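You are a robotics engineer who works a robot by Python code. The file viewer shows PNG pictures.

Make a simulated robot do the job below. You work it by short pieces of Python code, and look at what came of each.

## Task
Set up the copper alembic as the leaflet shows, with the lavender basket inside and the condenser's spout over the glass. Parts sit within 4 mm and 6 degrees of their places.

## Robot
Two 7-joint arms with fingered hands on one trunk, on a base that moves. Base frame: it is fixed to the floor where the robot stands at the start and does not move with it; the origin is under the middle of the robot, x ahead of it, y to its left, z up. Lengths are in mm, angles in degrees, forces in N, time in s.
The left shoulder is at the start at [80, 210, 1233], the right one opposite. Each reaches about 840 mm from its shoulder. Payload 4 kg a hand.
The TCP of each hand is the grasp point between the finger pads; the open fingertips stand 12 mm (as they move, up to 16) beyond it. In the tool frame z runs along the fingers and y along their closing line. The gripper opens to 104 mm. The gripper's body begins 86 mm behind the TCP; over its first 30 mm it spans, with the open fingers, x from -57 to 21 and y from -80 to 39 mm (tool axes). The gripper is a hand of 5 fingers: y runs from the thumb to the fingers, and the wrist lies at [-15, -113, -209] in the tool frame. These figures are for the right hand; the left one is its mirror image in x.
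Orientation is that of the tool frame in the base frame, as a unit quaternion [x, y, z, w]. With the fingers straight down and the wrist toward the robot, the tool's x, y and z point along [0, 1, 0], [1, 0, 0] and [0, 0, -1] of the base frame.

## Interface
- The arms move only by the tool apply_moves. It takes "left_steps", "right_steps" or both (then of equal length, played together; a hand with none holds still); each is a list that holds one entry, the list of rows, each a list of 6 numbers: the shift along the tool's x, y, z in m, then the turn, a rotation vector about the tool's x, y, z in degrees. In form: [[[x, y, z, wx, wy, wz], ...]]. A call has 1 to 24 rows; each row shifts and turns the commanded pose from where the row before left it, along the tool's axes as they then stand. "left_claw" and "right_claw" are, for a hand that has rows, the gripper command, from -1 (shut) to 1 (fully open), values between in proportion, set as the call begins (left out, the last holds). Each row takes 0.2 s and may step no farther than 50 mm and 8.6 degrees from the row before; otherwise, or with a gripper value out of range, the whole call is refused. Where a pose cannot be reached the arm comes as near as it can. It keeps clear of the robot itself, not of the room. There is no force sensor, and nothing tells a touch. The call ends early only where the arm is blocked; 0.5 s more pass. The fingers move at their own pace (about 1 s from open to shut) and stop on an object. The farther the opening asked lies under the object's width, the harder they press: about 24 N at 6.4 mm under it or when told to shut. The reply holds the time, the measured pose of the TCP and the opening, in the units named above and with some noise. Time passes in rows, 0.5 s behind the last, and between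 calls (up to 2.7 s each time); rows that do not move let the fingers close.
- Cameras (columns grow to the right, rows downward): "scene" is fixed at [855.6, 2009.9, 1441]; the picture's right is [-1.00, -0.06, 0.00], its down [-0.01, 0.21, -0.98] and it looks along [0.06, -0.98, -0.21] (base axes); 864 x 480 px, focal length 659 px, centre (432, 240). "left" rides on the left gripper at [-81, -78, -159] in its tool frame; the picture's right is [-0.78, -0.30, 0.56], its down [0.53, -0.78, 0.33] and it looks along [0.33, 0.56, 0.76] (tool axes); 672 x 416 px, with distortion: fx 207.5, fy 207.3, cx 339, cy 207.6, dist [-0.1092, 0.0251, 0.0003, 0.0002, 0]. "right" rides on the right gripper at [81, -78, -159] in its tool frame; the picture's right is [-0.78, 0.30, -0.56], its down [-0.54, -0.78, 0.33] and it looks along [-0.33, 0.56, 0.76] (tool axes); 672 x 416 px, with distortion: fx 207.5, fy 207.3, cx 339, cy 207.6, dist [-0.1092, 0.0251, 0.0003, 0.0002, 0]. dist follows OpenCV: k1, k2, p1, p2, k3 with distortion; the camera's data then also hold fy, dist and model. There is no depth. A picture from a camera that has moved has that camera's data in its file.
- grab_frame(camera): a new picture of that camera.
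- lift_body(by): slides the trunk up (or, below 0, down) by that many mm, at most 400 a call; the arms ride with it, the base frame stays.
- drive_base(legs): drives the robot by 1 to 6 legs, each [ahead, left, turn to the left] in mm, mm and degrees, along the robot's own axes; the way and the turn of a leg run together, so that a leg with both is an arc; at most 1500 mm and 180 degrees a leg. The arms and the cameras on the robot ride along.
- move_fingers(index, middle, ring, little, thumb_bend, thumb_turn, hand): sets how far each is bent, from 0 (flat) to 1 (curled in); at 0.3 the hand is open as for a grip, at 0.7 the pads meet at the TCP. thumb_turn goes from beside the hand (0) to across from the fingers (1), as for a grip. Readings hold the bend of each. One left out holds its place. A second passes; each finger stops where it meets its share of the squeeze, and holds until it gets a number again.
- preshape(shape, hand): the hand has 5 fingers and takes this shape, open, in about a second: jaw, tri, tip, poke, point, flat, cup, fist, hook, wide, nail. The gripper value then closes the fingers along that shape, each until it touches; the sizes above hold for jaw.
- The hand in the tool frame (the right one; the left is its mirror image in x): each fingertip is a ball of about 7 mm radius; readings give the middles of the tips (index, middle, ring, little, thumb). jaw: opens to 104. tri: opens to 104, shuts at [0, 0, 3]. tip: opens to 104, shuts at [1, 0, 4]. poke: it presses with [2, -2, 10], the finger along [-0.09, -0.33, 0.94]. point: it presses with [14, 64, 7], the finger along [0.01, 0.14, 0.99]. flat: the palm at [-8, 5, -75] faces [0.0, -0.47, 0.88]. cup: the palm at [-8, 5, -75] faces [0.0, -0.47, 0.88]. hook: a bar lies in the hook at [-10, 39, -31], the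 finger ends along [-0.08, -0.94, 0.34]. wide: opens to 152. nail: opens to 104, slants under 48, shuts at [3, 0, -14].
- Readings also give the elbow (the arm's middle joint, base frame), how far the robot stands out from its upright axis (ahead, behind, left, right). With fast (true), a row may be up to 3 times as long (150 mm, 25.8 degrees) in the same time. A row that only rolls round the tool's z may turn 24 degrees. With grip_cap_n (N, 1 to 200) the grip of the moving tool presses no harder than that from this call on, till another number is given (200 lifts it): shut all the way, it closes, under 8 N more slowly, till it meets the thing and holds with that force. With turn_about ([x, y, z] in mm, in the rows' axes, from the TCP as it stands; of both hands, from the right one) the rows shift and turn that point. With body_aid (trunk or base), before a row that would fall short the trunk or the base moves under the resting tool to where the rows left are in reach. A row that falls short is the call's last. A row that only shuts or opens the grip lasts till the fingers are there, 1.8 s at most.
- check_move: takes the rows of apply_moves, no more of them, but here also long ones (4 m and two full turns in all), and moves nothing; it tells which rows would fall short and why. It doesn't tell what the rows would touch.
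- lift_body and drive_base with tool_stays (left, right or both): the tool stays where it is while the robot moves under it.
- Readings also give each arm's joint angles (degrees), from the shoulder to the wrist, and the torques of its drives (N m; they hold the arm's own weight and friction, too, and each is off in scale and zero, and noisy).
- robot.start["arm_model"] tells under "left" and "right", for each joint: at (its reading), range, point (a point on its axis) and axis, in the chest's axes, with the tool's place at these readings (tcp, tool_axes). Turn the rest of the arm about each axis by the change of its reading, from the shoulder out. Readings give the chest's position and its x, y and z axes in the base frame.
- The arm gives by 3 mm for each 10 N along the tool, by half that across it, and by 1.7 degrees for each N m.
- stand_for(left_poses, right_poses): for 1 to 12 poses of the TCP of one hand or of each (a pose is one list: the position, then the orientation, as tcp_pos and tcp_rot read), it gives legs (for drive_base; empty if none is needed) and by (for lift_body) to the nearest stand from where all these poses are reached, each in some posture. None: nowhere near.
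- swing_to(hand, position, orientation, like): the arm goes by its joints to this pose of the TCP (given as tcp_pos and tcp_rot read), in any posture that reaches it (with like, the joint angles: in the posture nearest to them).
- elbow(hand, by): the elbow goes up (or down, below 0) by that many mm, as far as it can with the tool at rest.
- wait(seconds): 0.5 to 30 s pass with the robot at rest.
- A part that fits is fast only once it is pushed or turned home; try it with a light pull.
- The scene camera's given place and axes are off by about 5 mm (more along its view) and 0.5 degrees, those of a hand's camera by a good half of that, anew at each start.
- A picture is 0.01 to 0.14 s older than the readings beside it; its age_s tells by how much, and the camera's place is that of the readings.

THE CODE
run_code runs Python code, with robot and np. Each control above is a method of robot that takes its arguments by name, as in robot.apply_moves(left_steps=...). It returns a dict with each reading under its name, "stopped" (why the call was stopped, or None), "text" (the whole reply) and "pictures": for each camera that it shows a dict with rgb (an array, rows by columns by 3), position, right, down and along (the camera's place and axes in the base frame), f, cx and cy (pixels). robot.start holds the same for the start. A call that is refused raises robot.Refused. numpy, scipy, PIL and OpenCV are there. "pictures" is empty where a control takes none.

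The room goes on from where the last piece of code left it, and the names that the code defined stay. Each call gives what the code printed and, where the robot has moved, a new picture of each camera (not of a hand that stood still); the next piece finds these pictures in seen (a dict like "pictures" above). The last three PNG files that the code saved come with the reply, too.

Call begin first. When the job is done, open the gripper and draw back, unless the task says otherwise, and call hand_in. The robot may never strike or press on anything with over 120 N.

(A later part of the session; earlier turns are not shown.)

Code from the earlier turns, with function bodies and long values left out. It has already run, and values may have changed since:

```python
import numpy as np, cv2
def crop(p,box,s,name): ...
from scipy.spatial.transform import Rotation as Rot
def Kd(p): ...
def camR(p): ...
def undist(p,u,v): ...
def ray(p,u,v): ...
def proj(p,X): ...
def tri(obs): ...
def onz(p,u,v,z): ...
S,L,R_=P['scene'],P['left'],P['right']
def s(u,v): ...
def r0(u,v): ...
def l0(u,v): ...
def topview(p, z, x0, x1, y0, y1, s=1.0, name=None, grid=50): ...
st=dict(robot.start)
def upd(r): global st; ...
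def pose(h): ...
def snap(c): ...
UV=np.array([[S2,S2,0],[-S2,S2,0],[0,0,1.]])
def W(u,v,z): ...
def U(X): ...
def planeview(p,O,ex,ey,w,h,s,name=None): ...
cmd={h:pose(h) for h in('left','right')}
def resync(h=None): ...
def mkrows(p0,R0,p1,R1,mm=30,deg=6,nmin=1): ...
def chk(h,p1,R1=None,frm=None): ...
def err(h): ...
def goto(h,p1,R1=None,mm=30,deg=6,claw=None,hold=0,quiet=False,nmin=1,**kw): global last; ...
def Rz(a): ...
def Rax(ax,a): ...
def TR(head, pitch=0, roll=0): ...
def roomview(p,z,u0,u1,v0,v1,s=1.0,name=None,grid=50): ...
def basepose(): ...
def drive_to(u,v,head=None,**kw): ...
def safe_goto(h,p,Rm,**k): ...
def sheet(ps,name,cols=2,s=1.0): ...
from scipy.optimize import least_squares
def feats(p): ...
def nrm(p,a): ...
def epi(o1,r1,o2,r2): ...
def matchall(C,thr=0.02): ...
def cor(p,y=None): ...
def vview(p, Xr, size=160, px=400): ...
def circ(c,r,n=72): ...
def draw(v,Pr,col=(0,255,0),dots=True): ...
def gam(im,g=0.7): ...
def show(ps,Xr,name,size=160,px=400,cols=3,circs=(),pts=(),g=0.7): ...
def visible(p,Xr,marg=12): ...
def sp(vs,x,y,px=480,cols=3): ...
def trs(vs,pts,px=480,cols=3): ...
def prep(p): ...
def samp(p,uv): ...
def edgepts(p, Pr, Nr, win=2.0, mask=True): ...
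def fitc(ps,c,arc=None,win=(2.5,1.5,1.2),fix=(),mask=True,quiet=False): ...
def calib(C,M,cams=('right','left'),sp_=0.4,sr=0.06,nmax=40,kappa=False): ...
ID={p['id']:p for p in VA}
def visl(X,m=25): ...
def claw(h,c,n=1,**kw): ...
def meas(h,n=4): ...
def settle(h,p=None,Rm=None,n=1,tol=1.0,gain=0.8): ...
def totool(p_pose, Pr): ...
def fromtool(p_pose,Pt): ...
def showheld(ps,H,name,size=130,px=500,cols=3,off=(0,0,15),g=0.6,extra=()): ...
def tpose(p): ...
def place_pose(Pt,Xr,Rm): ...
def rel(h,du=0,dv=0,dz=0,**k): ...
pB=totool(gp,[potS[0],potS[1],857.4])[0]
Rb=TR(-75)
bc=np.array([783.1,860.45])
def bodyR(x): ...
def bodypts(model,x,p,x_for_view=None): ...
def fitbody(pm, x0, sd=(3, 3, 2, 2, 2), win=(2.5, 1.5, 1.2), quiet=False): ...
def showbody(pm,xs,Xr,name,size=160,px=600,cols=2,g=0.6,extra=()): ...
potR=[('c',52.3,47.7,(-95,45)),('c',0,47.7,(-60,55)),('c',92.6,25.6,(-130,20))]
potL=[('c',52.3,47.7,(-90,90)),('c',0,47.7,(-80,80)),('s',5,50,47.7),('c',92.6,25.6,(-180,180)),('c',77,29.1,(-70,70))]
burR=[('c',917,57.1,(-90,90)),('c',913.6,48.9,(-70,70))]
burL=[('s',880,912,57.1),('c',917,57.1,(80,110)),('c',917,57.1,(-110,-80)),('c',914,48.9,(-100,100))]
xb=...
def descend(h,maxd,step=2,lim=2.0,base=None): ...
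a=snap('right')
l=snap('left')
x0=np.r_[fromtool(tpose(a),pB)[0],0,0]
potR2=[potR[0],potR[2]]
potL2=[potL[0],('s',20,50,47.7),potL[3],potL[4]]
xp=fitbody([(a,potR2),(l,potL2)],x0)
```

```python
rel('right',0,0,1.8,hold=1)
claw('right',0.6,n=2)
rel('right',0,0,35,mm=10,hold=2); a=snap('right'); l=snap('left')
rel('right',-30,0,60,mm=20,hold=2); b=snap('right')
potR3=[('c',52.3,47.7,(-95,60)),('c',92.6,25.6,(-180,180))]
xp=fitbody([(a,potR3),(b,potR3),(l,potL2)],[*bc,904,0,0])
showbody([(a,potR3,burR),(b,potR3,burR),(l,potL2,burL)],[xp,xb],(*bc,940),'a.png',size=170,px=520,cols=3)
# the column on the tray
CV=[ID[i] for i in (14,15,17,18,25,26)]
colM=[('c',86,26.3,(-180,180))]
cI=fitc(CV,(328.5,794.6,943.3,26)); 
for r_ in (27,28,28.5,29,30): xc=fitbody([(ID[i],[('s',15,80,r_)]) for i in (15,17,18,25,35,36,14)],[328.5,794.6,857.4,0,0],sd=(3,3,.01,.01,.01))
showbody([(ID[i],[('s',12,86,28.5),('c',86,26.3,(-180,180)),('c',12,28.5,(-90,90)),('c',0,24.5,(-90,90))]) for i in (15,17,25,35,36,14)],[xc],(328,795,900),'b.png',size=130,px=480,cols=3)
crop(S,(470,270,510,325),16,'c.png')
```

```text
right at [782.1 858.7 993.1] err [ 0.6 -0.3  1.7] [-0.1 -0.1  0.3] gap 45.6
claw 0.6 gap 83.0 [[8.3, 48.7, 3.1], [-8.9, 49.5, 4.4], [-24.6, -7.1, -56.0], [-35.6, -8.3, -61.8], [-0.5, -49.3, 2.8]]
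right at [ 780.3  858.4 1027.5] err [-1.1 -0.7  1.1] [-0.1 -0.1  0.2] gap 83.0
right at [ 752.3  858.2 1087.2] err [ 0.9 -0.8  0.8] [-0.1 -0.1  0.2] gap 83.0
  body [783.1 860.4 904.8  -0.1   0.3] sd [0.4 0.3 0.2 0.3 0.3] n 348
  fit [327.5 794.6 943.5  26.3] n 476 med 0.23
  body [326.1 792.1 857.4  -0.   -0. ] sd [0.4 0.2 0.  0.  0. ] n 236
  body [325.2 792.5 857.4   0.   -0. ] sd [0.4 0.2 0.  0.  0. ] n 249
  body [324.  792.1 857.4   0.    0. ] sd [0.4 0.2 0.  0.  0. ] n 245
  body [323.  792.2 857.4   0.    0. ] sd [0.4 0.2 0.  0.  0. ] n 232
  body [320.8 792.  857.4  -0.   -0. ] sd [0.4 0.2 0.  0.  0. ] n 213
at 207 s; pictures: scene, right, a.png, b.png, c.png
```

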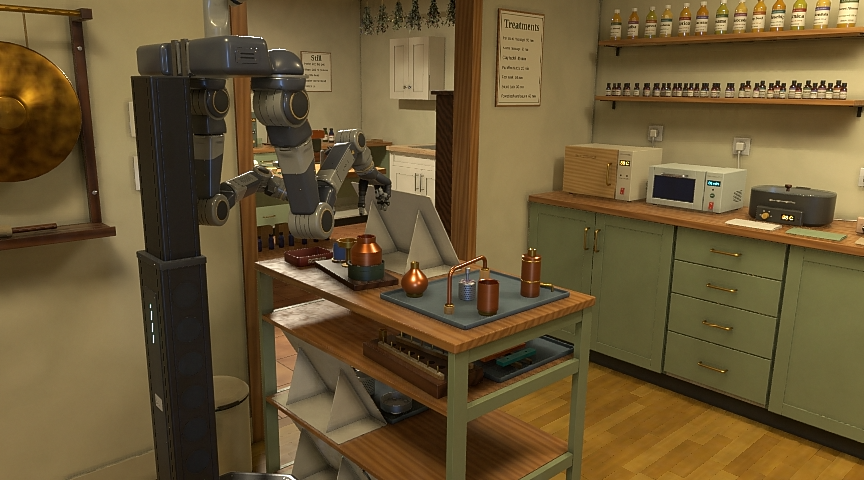

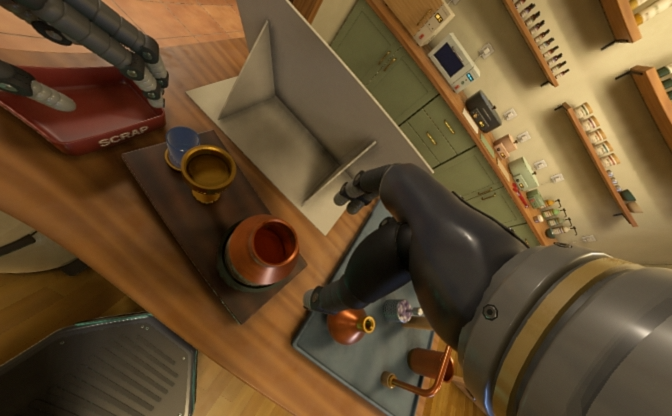

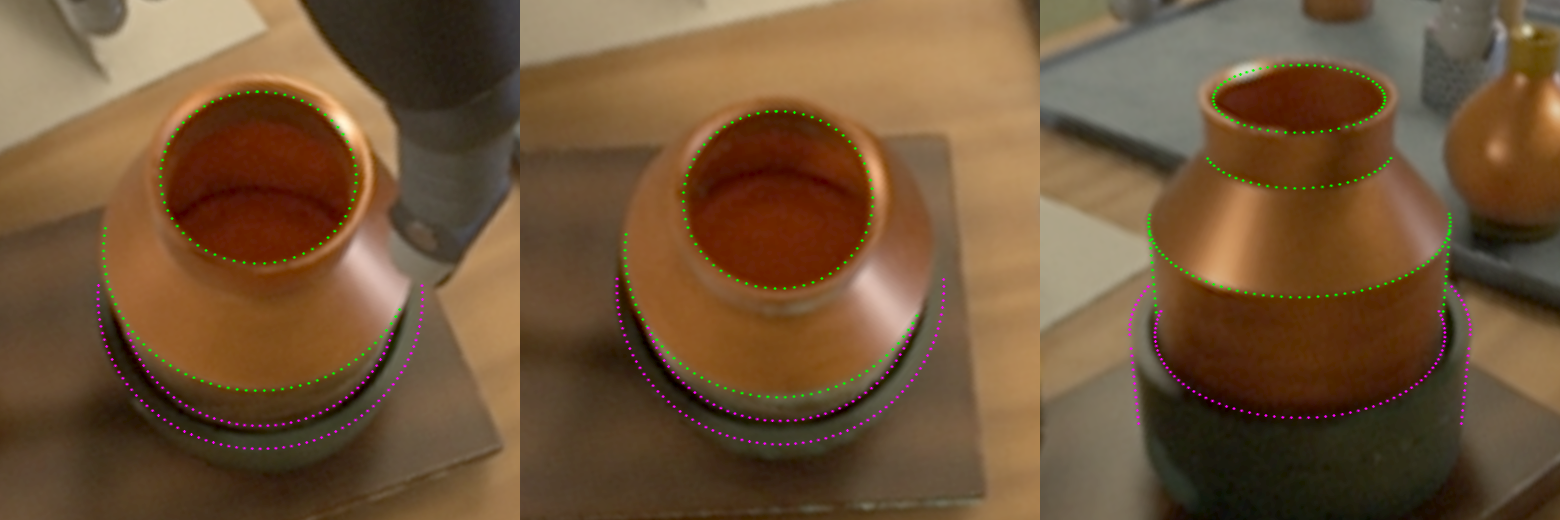

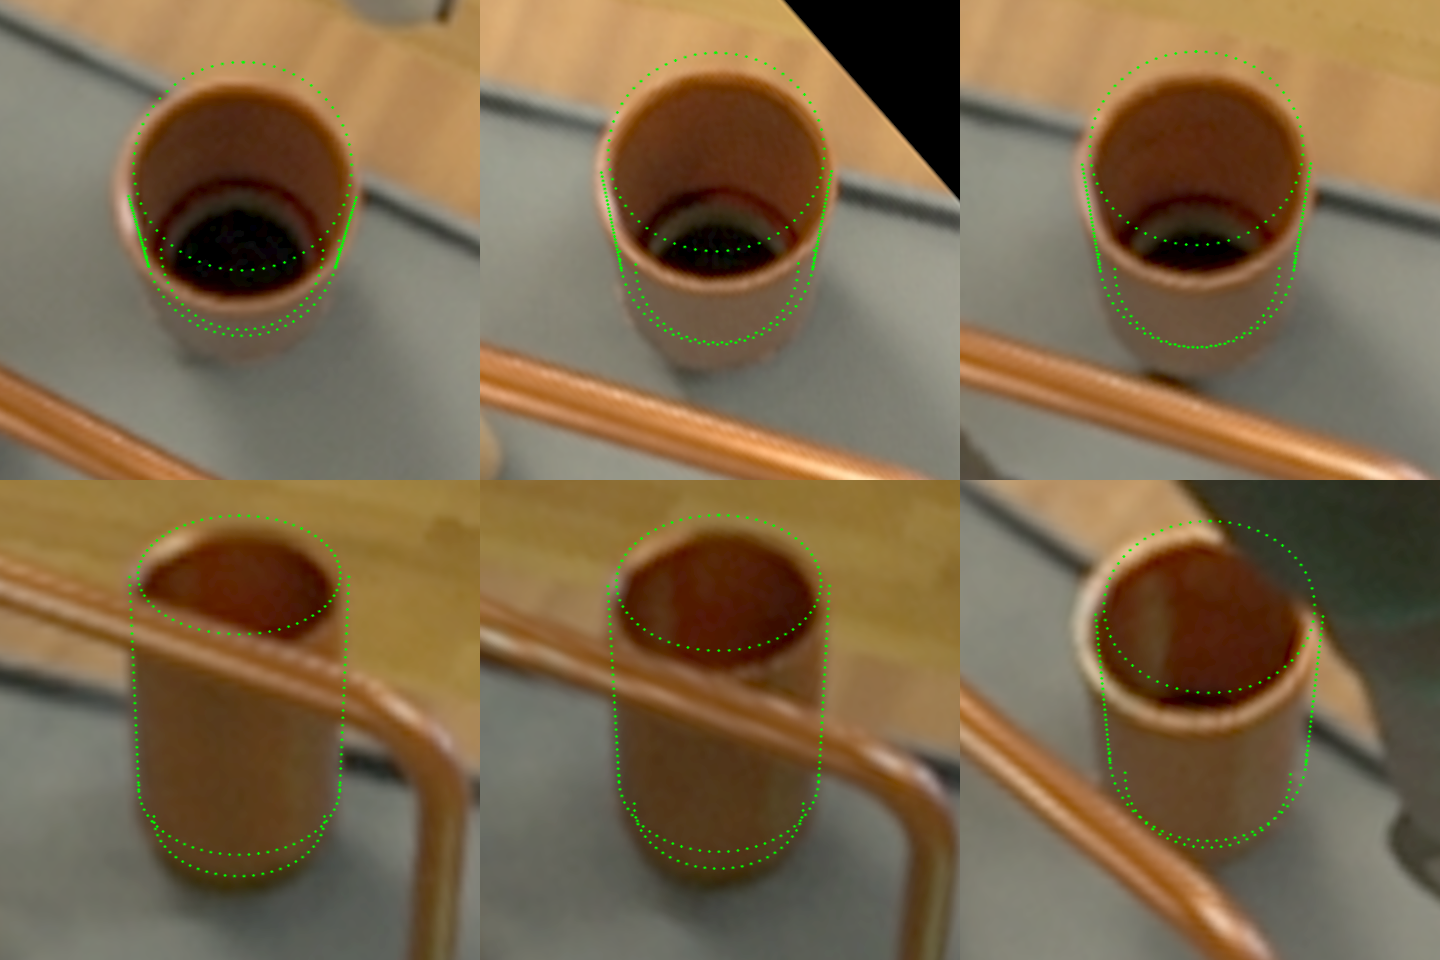

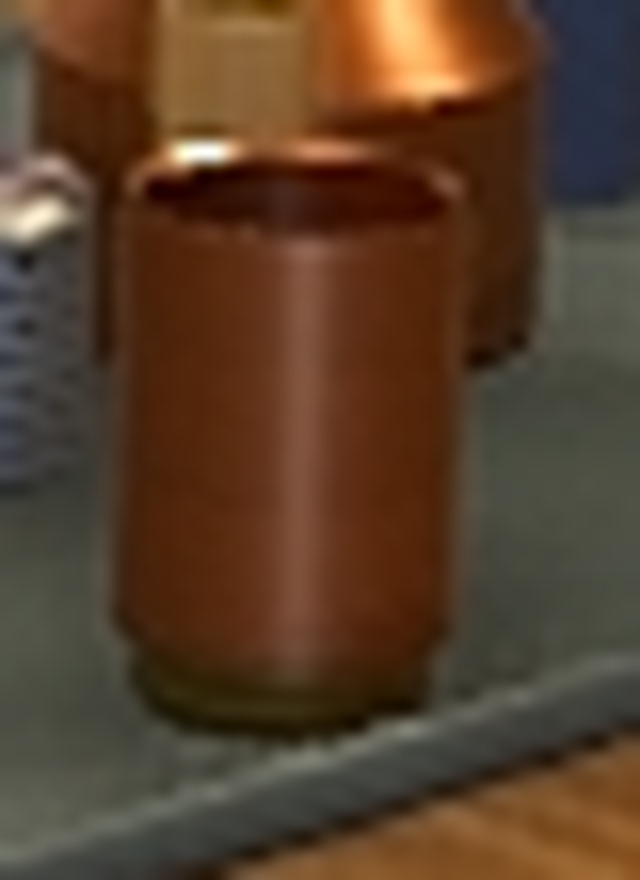

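```python
POT=xp.copy()
Rc=TR(-90)
goto('right',W(600,850,1100),TR(-85),quiet=True)
goto('right',W(328,794.6,1080),Rc,hold=2); settle('right'); a=snap('right')
goto('right',W(328,794.6,975),mm=20,hold=2); b=snap('right'); print(U(st['right_elbow']))
for p in (a,b): fitc([p],cI,fix=(2,3),mask=False)
colV=[('s',12,84,28.5),('c',86,26.3,(-180,180)),('c',10,28.5,(-90,90))]
showbody([(a,colV),(b,colV)],[[327.7,794.6,857.4,0,0]],(328,795,915),'a.png',size=150,px=600);
```

```text
right at [ 328.2  793.2 1078.6] err [ 0.2 -1.4 -1.4] [-0.2 -0.2  0.1] gap 83.0
right settled err [ 0.  -1.2 -1.1] [-0.2 -0.2  0.1]
right at [329.1 794.9 975.4] err [1.1 0.3 0.4] [-0.2 -0.2  0.1] gap 83.0
[ 505.7 1133.1 1132.5]
  fit [328.8 794.9 943.5  26.3] n 90 med 0.19
  fit [327.2 796.3 943.5  26.3] n 75 med 0.31
at 214 s; pictures: scene, right, a.png
```

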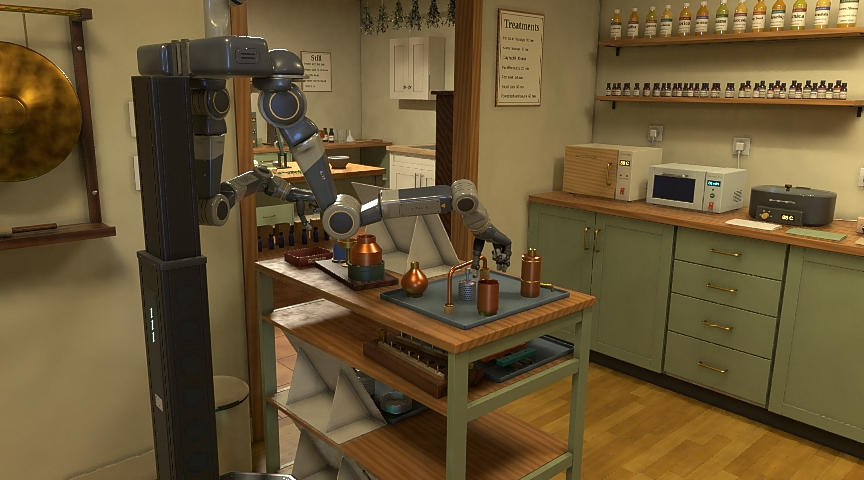

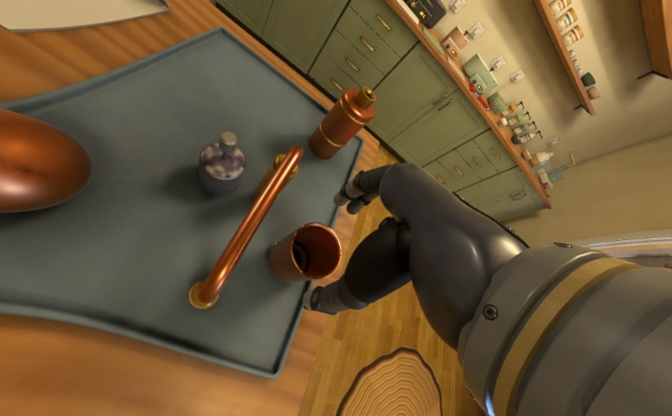

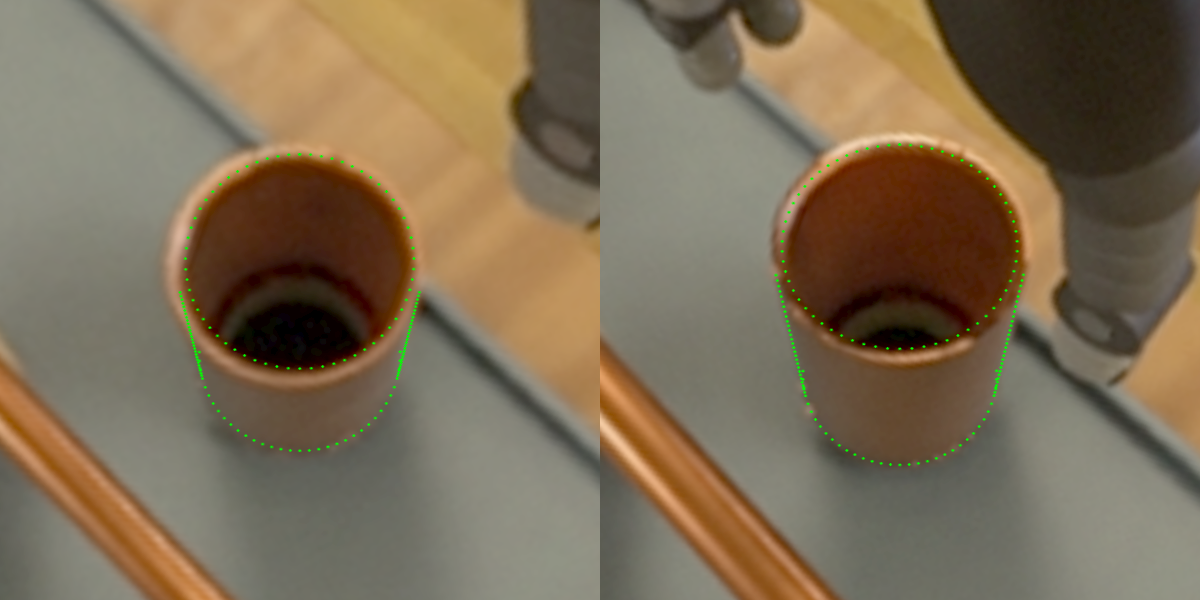

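```python
cc=np.array([328.3,795.0])
goto('right',place_pose([0.3,-1.2,0],(*cc,933),Rc),mm=10,hold=2)
pre=snap('right')
claw('right',-1,grip_cap_n=18); r=claw('right',-1,n=3); post=snap('right')
rel('right',0,0,10,mm=4,hold=2); a=snap('right'); print(st['right_fingertips'])
gp=tpose(pre); HC=[totool(gp,circ(c[:3],c[3],40)) for c in ((*cc,943.5,26.3),(*cc,867.4,29),(*cc,857.4,24.5))]
cB=totool(gp,[*cc,857.4])[0]; print(cB)
rel('right',-5,0,165,mm=20,hold=1); b=snap('right')
vs=showheld([pre,post,a,b],HC,'a.png',size=130,px=450,cols=4,off=(0,0,25))
```

```text
right at [326.8 792.5 934. ] err [-1.2 -1.3  1. ] [-0.2 -0.2 -0. ] gap 83.0
claw -1 gap 50.1 [[9.2, 30.8, 4.2], [-9.0, 31.4, 4.0], [-25.1, -7.5, -57.9], [-35.9, -8.3, -64.1], [-0.4, -35.0, 3.0]]
claw -1 gap 47.5 [[8.7, 30.3, 4.2], [-9.5, 29.8, 3.9], [-25.3, -6.1, -64.3], [-36.0, -6.5, -69.6], [-0.4, -35.0, 3.0]]
right at [327.7 793.3 943.8] err [-0.3 -0.5  0.8] [-0.2 -0.2  0.1] gap 46.9
[[8.7, 30.3, 4.2], [-9.5, 29.8, 3.9], [-25.4, -3.8, -65.9], [-37.2, -6.4, -70.1], [0.5, -34.9, 3.8]]
[-0.3 -1.8 76. ]
right at [ 322.9  793.3 1108.7] err [-0.1 -0.5  0.7] [-0.2 -0.1  0.1] gap 46.6
at 222 s; pictures: scene, right, a.png
```

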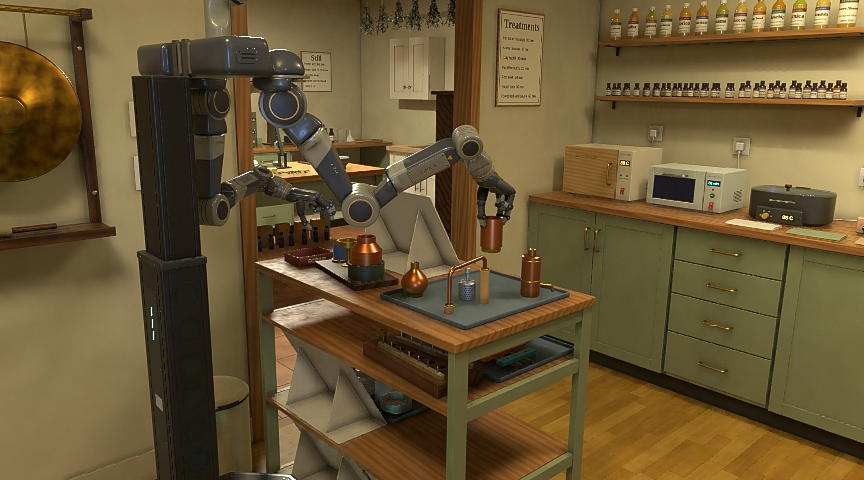

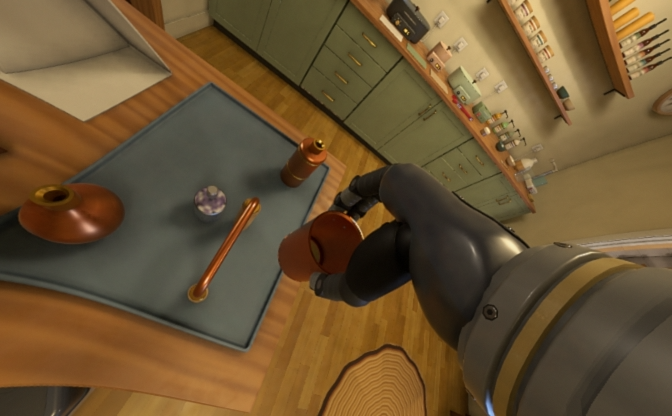

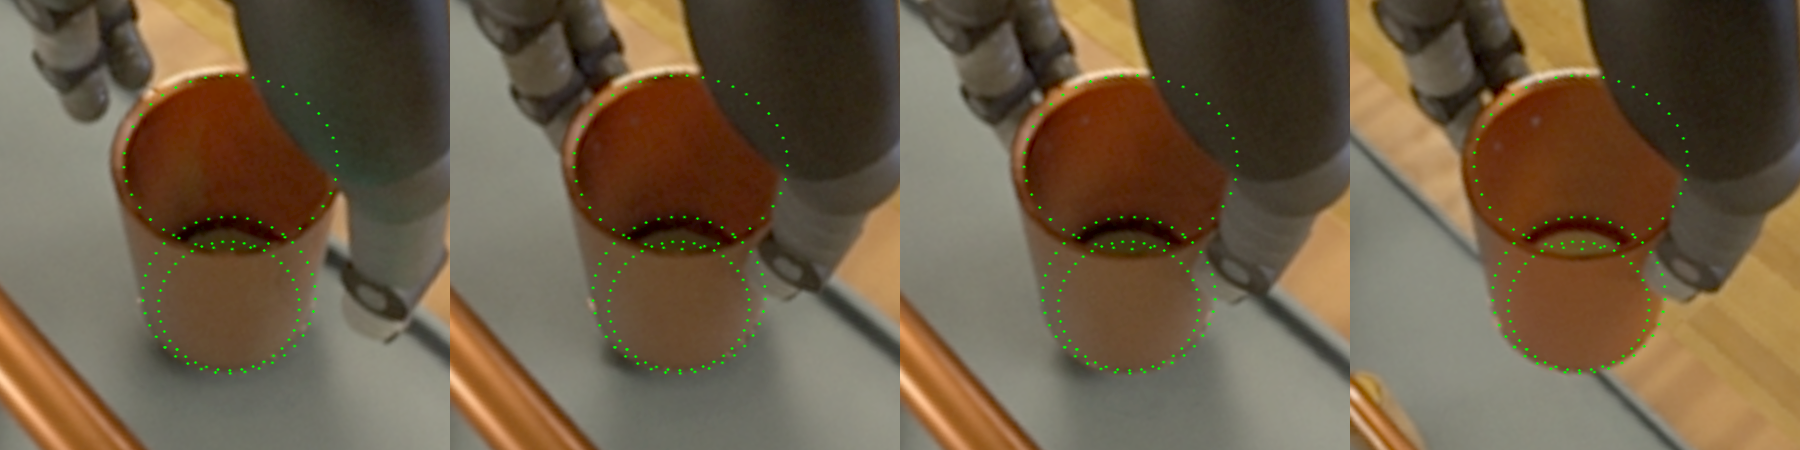

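```python
goto('left',W(1010,880,1040),TR(-125,30),quiet=True)
goto('right',W(560,850,1125),TR(-82),mm=25,quiet=True)
pc=POT[:2]
goto('right',place_pose(cB,(*pc,1045),Rb),Rb,mm=25,hold=2); settle('right')
goto('right',place_pose(cB,(*pc,1015),Rb),Rb,mm=10,hold=3)
a=snap('right'); l=snap('left'); print(U(l['position']))
x0=np.r_[fromtool(tpose(a),cB)[0],0,0]; print(x0)
colR=[('s',14,70,29,(-1,)),('c',86,26.3,(-170,20)),('c',10,29,(-80,60))]
colL=[('s',14,60,29),('c',86,26.3,(-180,180)),('c',10,29,(-90,90)),('c',0,24.5,(-90,90))]
potR4=[('c',52.3,47.7,(-95,70)),('c',77,29.1,(-60,60))]; potL4=[('c',52.3,47.7,(-90,90)),('s',20,50,47.7),('s',79,90,29.1),('c',77,29.1,(-70,70)),('c',92.6,25.6,(-100,100))]
showbody([(a,colR,potR4),(l,colL,potL4)],[x0,POT],(*pc,1030),'a.png',size=170,px=750);
```

```text
right at [ 783.9  860.  1120.2] err [-0.   1.2 -0.8] [0.1 0.2 0.2] gap 45.9
right settled err [-0.  -0.5  0.9] [ 0.1 -0.1 -0.1]
right at [ 783.9  857.6 1090.3] err [-0.  -1.2 -0.7] [ 0.1 -0.1 -0.1] gap 45.8
[1029.1 1047.4 1138.5]
[ 782.9  859.3 1016.2    0.     0. ]
at 231 s; pictures: scene, right, left, a.png
```

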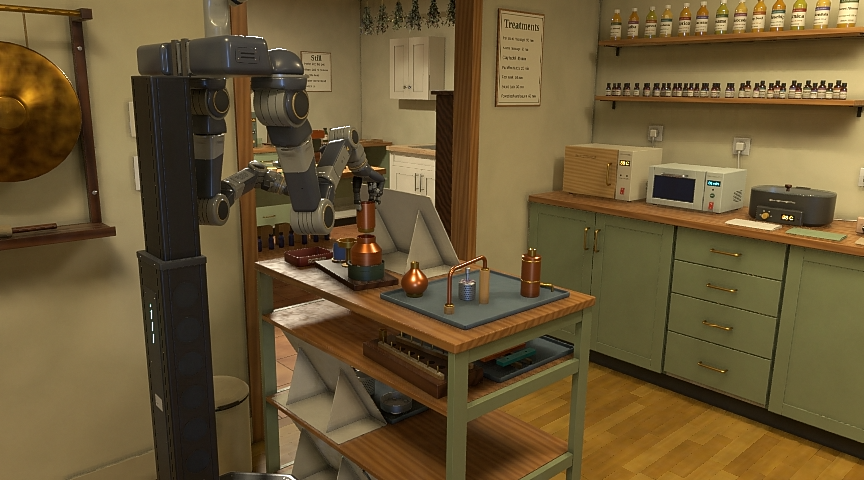

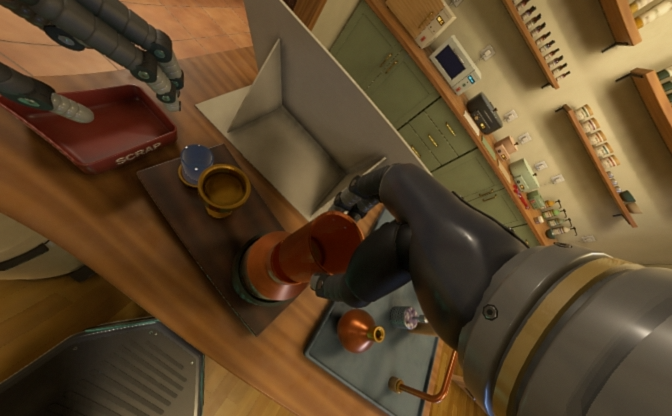

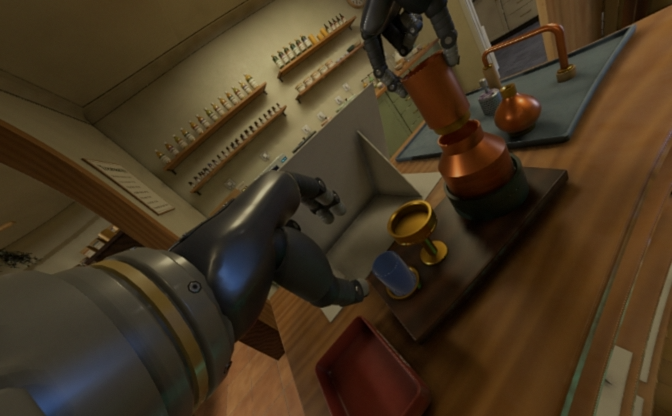

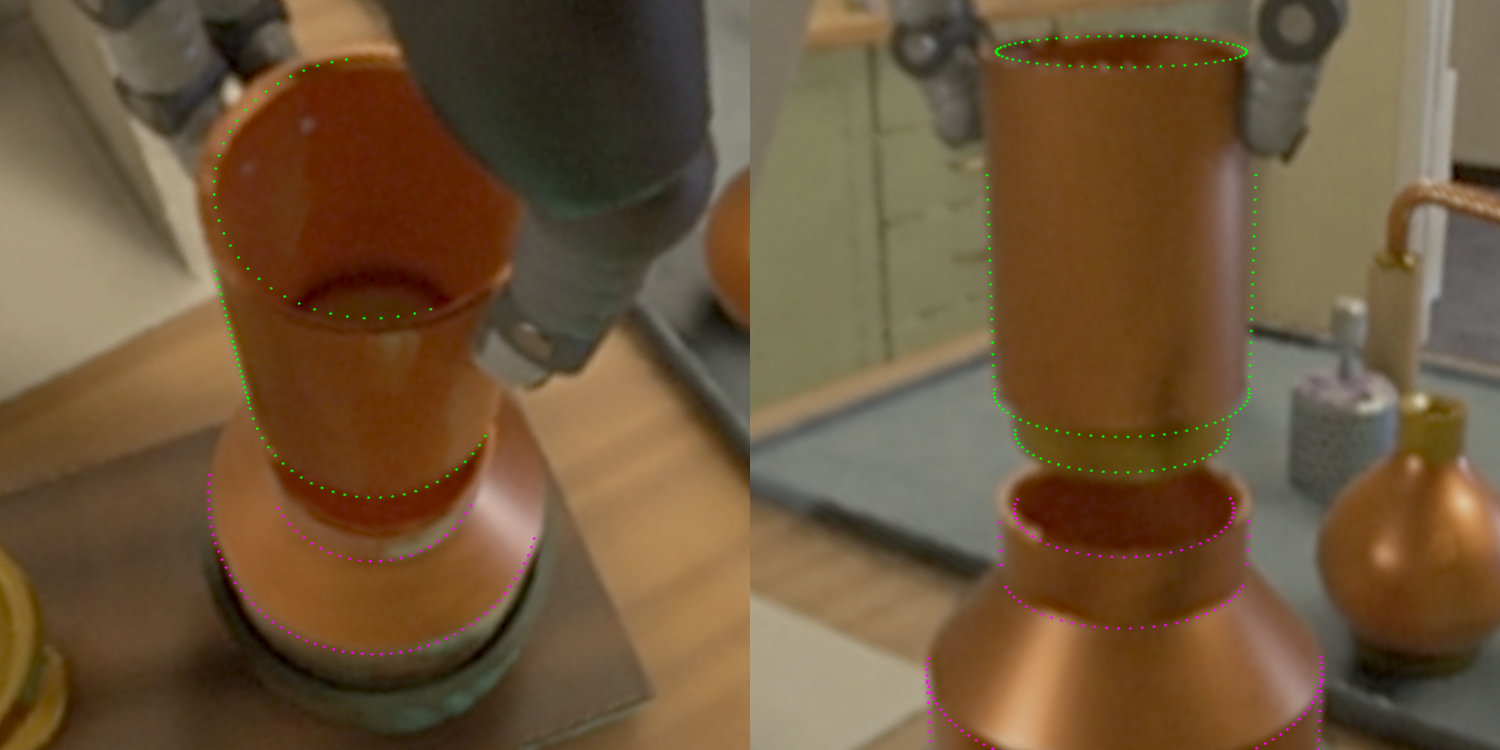

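```python
colR=[('s',14,70,28.8,(-1,)),('c',86,26.3,(-170,20)),('c',11.5,28.8,(-80,60))]
colL=[('s',14,60,28.8),('c',86,26.3,(-180,180)),('c',11.5,28.8,(-90,90)),('c',-0.5,23.5,(-60,60))]
def relfit(a,l,mA,mL,x0,tA,tL,xt,zt):
    # refine each camera's place on the standing target, then fit the held body
    out=[]
    for p,t in ((a,tA),(l,tL)):
        x=fitbody([(p,t)],xt,sd=(0.8,0.8,0.8,.001,.001),quiet=True); q=dict(cor(p)); q['position']=q['position']-UV@(x[:3]-xt[:3]); print('  cam shift',xt[:3]-x[:3]); out.append(q)
    x=fitbody([(out[0],mA),(out[1],mL)],x0)
    print('  offset of held from target',x[:2]-xt[:2],'height over seat',round(x[2]-zt,1),'tilt',x[3:]); return x,out
POT[3:]=0; POT[:2]=(783.2,860.5)
x,(a2,l2)=relfit(a,l,colR,colL,x0,potR4,potL4,POT,998.5)
showbody([(a2,colR,potR4),(l2,colL,potL4)],[x,POT],(*pc,1030),'a.png',size=150,px=700);
```

```text
cam shift [ 0.4 -0.2 -0.1]
  cam shift [ 0.7  0.2 -0.7]
  body [ 782.9  859.1 1015.8   -0.5    0.4] sd [0.2 0.2 0.1 0.2 0.2] n 191
  offset of held from target [-0.3 -1.4] height over seat 17.3 tilt [-0.5  0.4]
at 231 s; pictures: a.png
```

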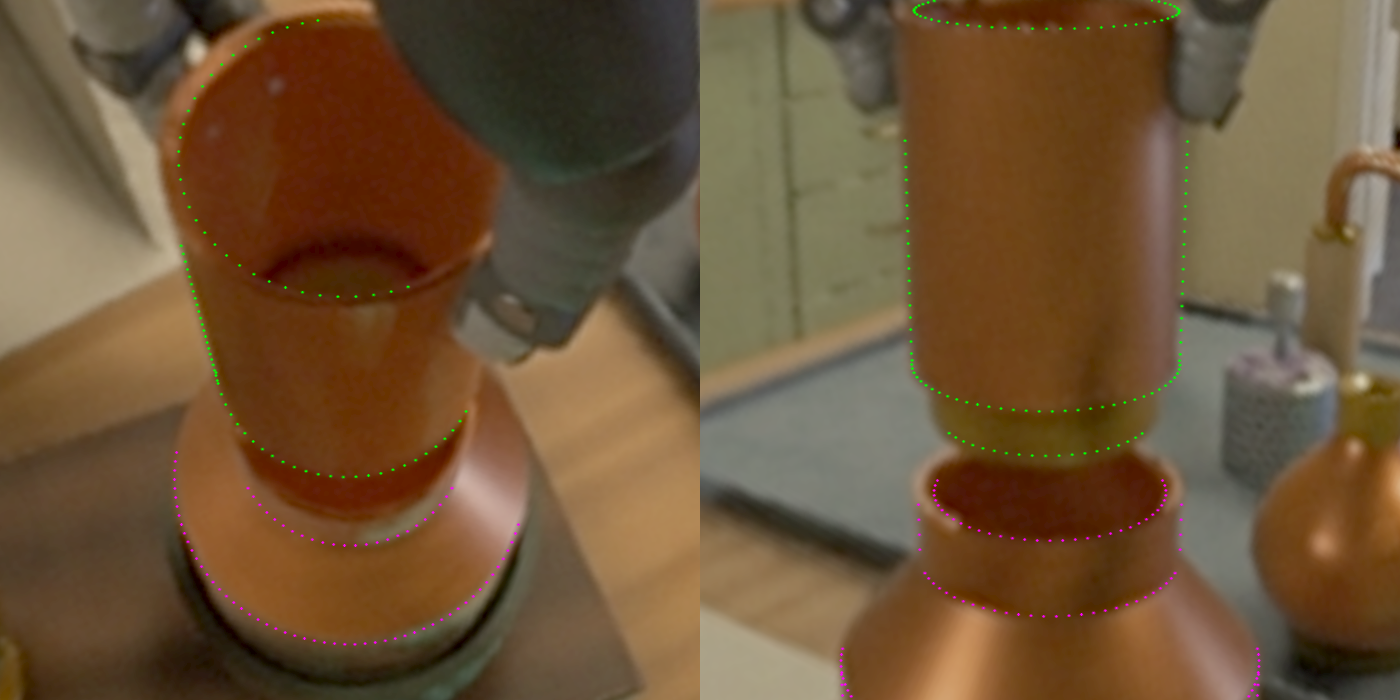

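```python
rel('right',0.3,1.4,-12,mm=4,hold=3)
a=snap('right'); l=snap('left'); x0=np.r_[fromtool(tpose(a),cB)[0],0,0]
x,(a2,l2)=relfit(a,l,colR,colL[:3],x0,potR4,potL4[:4],POT,998.5)
off=x[:2]-POT[:2]
if np.linalg.norm(off)<2:
    rel('right',-0.7*off[0],-0.7*off[1],0,hold=1)
    descend('right',22,2,lim=2.2)
    a=snap('right'); l=snap('left'); x0=np.r_[fromtool(tpose(a),cB)[0],0,0]
    x,(a2,l2)=relfit(a,l,colR[:2],colL[:2],x0,potR4,potL4[:4],POT,998.5-12)
showbody([(a2,colR,potR4),(l2,colL[:3],potL4[:4])],[x,POT],(*pc,1010),'a.png',size=150,px=700);
```

```text
right at [ 784.3  859.4 1081. ] err [ 0.1 -0.8  2. ] [ 0.1 -0.1 -0.1] gap 46.3
  cam shift [ 0.2 -0.4 -0. ]
  cam shift [ 0.7  0.3 -0.6]
  body [ 784.7  861.3 1003.4   -0.    -0.3] sd [0.2 0.2 0.1 0.2 0.2] n 190
  offset of held from target [1.5 0.8] height over seat 4.9 tilt [-0.  -0.3]
right at [ 781.8  859.4 1081.3] err [-1.4 -0.2  2.3] [ 0.1 -0.1 -0.1] gap 46.3
  d=2.0 z=1078.6 err [ 0.1 -1.3  1.6] [ 0.   0.  -0.1] tq 11.31 6.94 1.47 gap 46.3
  d=4.0 z=1076.3 err [-0.1 -0.6  1.3] [ 0.1 -0.1 -0.1] tq 12.05 6.92 1.47 gap 46.3
  d=6.0 z=1074.3 err [-0.7 -0.4  1.3] [ 0.1 -0.1 -0.1] tq 10.97 6.88 1.49 gap 46.3
  d=8.0 z=1072.5 err [ 0.  -1.4  1.5] [ 0.1 -0.1 -0.1] tq 10.96 7.67 1.41 gap 46.3
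  d=10.0 z=1070.8 err [-0.5 -2.1  1.8] [ 0.1 -0.1 -0.1] tq 11.29 7.13 1.5 gap 46.3
  d=12.0 z=1068.0 err [ 1.  -1.9  1. ] [ 0.   0.  -0.1] tq 11.28 7.16 1.52 gap 46.3
  d=14.0 z=1066.5 err [ 0.1 -0.7  1.5] [ 0.   0.  -0.1] tq 11.9 7.39 1.44 gap 46.3
  d=16.0 z=1064.5 err [ 0.2 -1.3  1.5] [ 0.   0.  -0.2] tq 11.14 7.37 1.52 gap 46.3
  d=18.0 z=1063.5 err [-1.  -2.1  2.5] [-0.  -0.2 -0.2] tq 10.47 6.08 1.12 gap 46.3
  cam shift [ 0.4  0.4 -0.4]
  cam shift [ 0.6  0.2 -0.6]
  body [782.9 859.6 987.3  -0.4   0.1] sd [0.3 0.5 0.2 0.3 0.3] n 138
  offset of held from target [-0.3 -0.9] height over seat 0.8 tilt [-0.4  0.1]
at 239 s; pictures: scene, right, a.png
```

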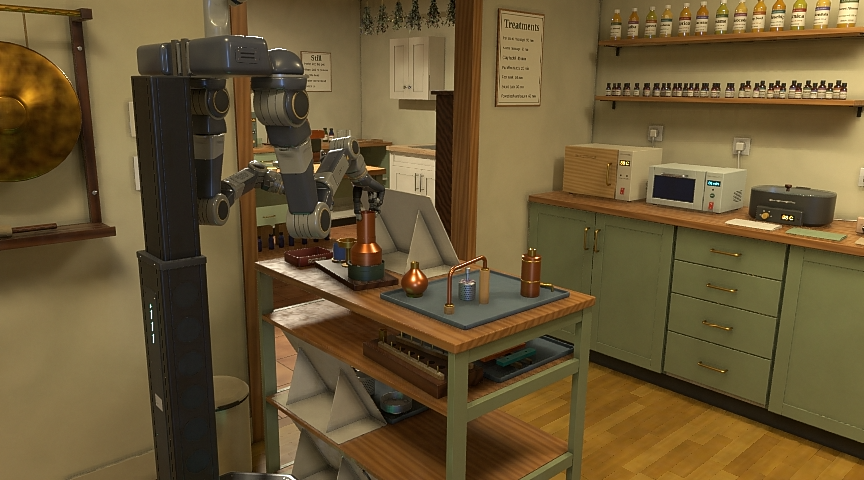

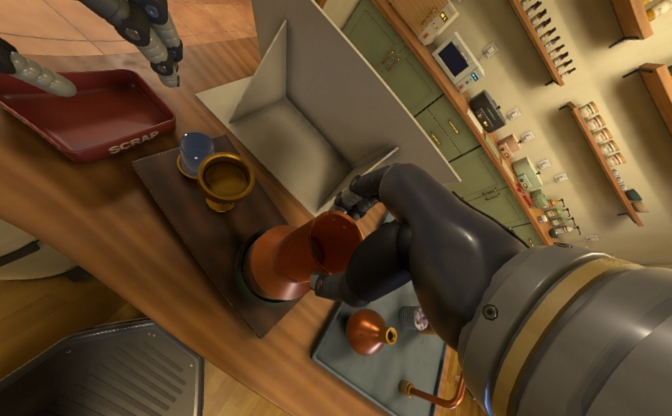

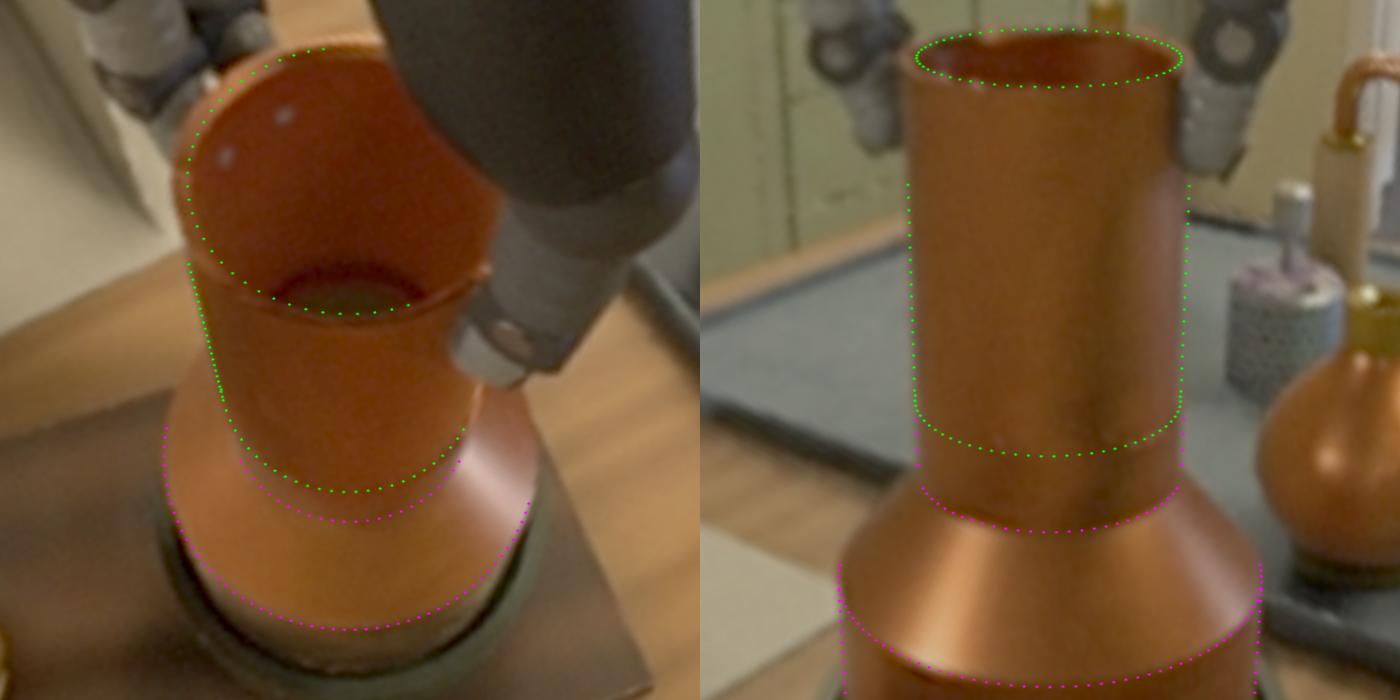

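```python
descend('right',2.5,1.25,lim=5)
rel('right',0,0,2.8,hold=1)
claw('right',0.55,n=2)
rel('right',0,0,35,mm=10,hold=2); a=snap('right'); l=snap('left')
rel('right',-30,0,50,mm=20,hold=2); b=snap('right')
colT=[('c',86,26.3,(-180,180)),('s',20,80,28.8)]
COL=fitbody([(a,colT),(b,colT),(l,colT)],[*POT[:2],987,0,0],sd=(1,1,2,.5,.5))
showbody([(a,colT,potR4),(b,colT,potR4),(l,colT,potL4[:4])],[COL,POT],(*pc,1020),'a.png',size=170,px=520,cols=3)
BK=np.array([459.0,741.9])
BVs=[ID[i] for i in (14,15,17,26,35,37)]
bt=fitc(BVs,(*BK,904,23),arc=(60,300)); kn=fitc(BVs,(*BK,947,7))
showbody([(l,None)],[COL],(*BK,900),'b.png',size=130,px=600,cols=1,extra=[bt,kn,(*BK,857.4,23),(*BK,930,7)]);
```

```text
d=1.2 z=1063.3 err [-0.9 -2.1  3.5] [-0.  -0.2 -0.2] tq 9.77 5.66 0.91 gap 46.5
  d=2.5 z=1063.9 err [ 0.2 -1.5  5.4] [-0.  -0.2 -0.2] tq 8.48 4.62 0.59 gap 46.5
right at [ 783.3  858.1 1064.2] err [ 0.1 -1.6  2.9] [ 0.1 -0.1 -0. ] gap 46.5
claw 0.55 gap 81.3 [[9.2, 46.4, 4.0], [-8.5, 46.5, 3.6], [-25.0, -6.8, -55.9], [-36.8, -8.4, -61.9], [-0.3, -49.2, 2.3]]
right at [ 781.3  858.4 1098.3] err [-1.9 -1.3  2. ] [ 0.2 -0.  -0.3] gap 81.3
right at [ 750.8  859.3 1148.1] err [-2.4 -0.4  1.8] [-0.2 -0.1 -0. ] gap 81.3
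  body [783.9 860.8 988.1   0.2  -0.2] sd [0.2 0.3 0.2 0.2 0.2] n 272
  fit [459.7 742.8 905.3  24.4] n 246 med 0.22
  fit [458.8 741.1 946.3   6.5] n 473 med 0.15
at 244 s; pictures: scene, right, a.png, b.png
```

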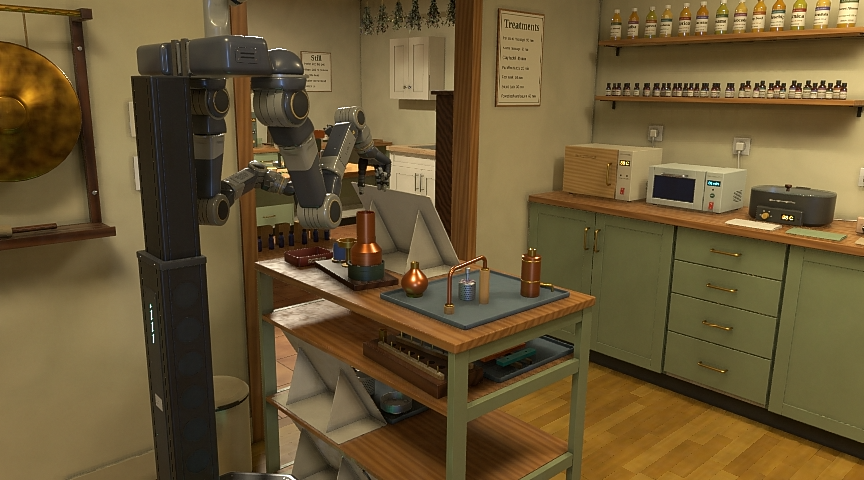

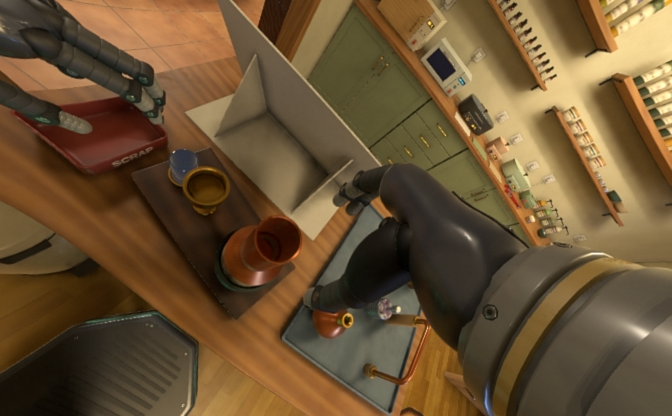

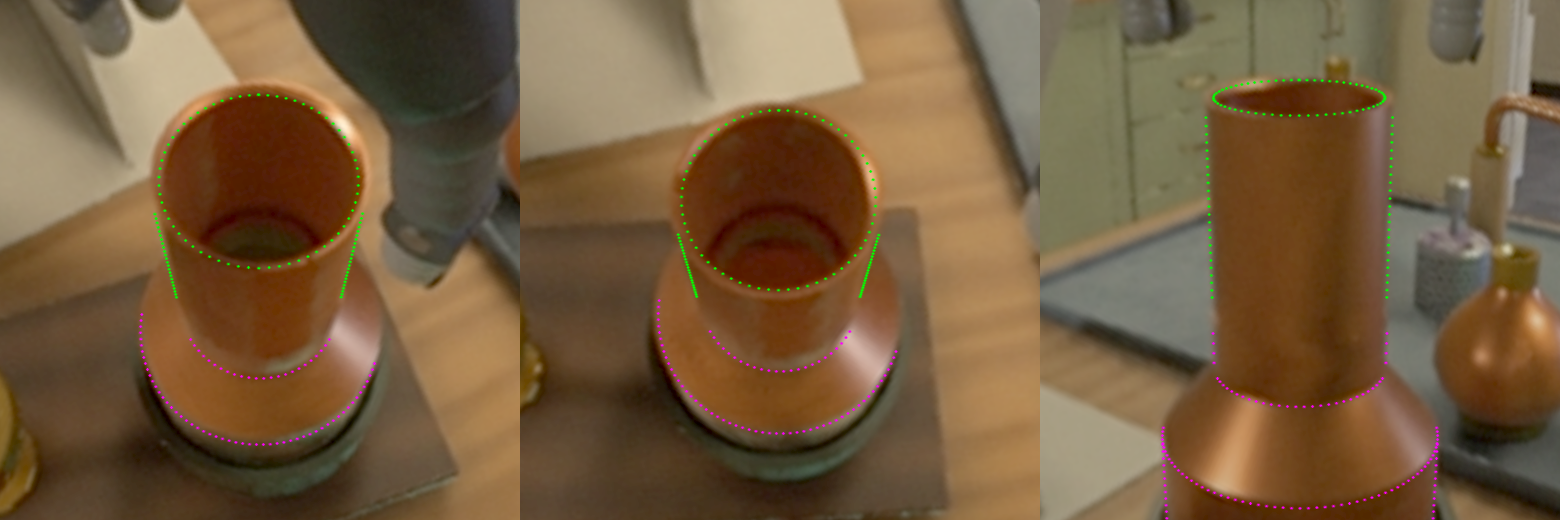

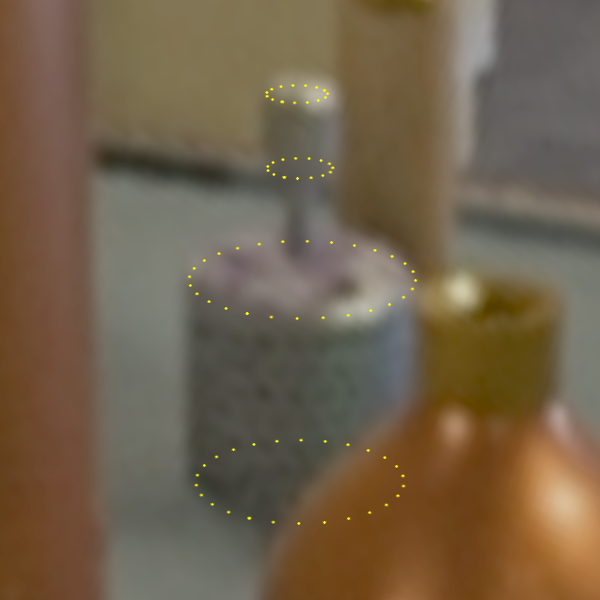

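```python
goto('right',W(600,850,1130),TR(-70),quiet=True)
goto('right',W(470,770,1060),TR(-60),hold=2); a=snap('right')
PV=[ID[14],ID[26],ID[35],ID[37],a,l]
vs=show(PV,(392,800,935),'a.png',220,520)
```

```text
right at [ 469.6  769.4 1062.3] err [-0.4 -0.6  2.3] [-0.3 -0.2 -0.1] gap 81.3
at 249 s; pictures: scene, right, a.png
```

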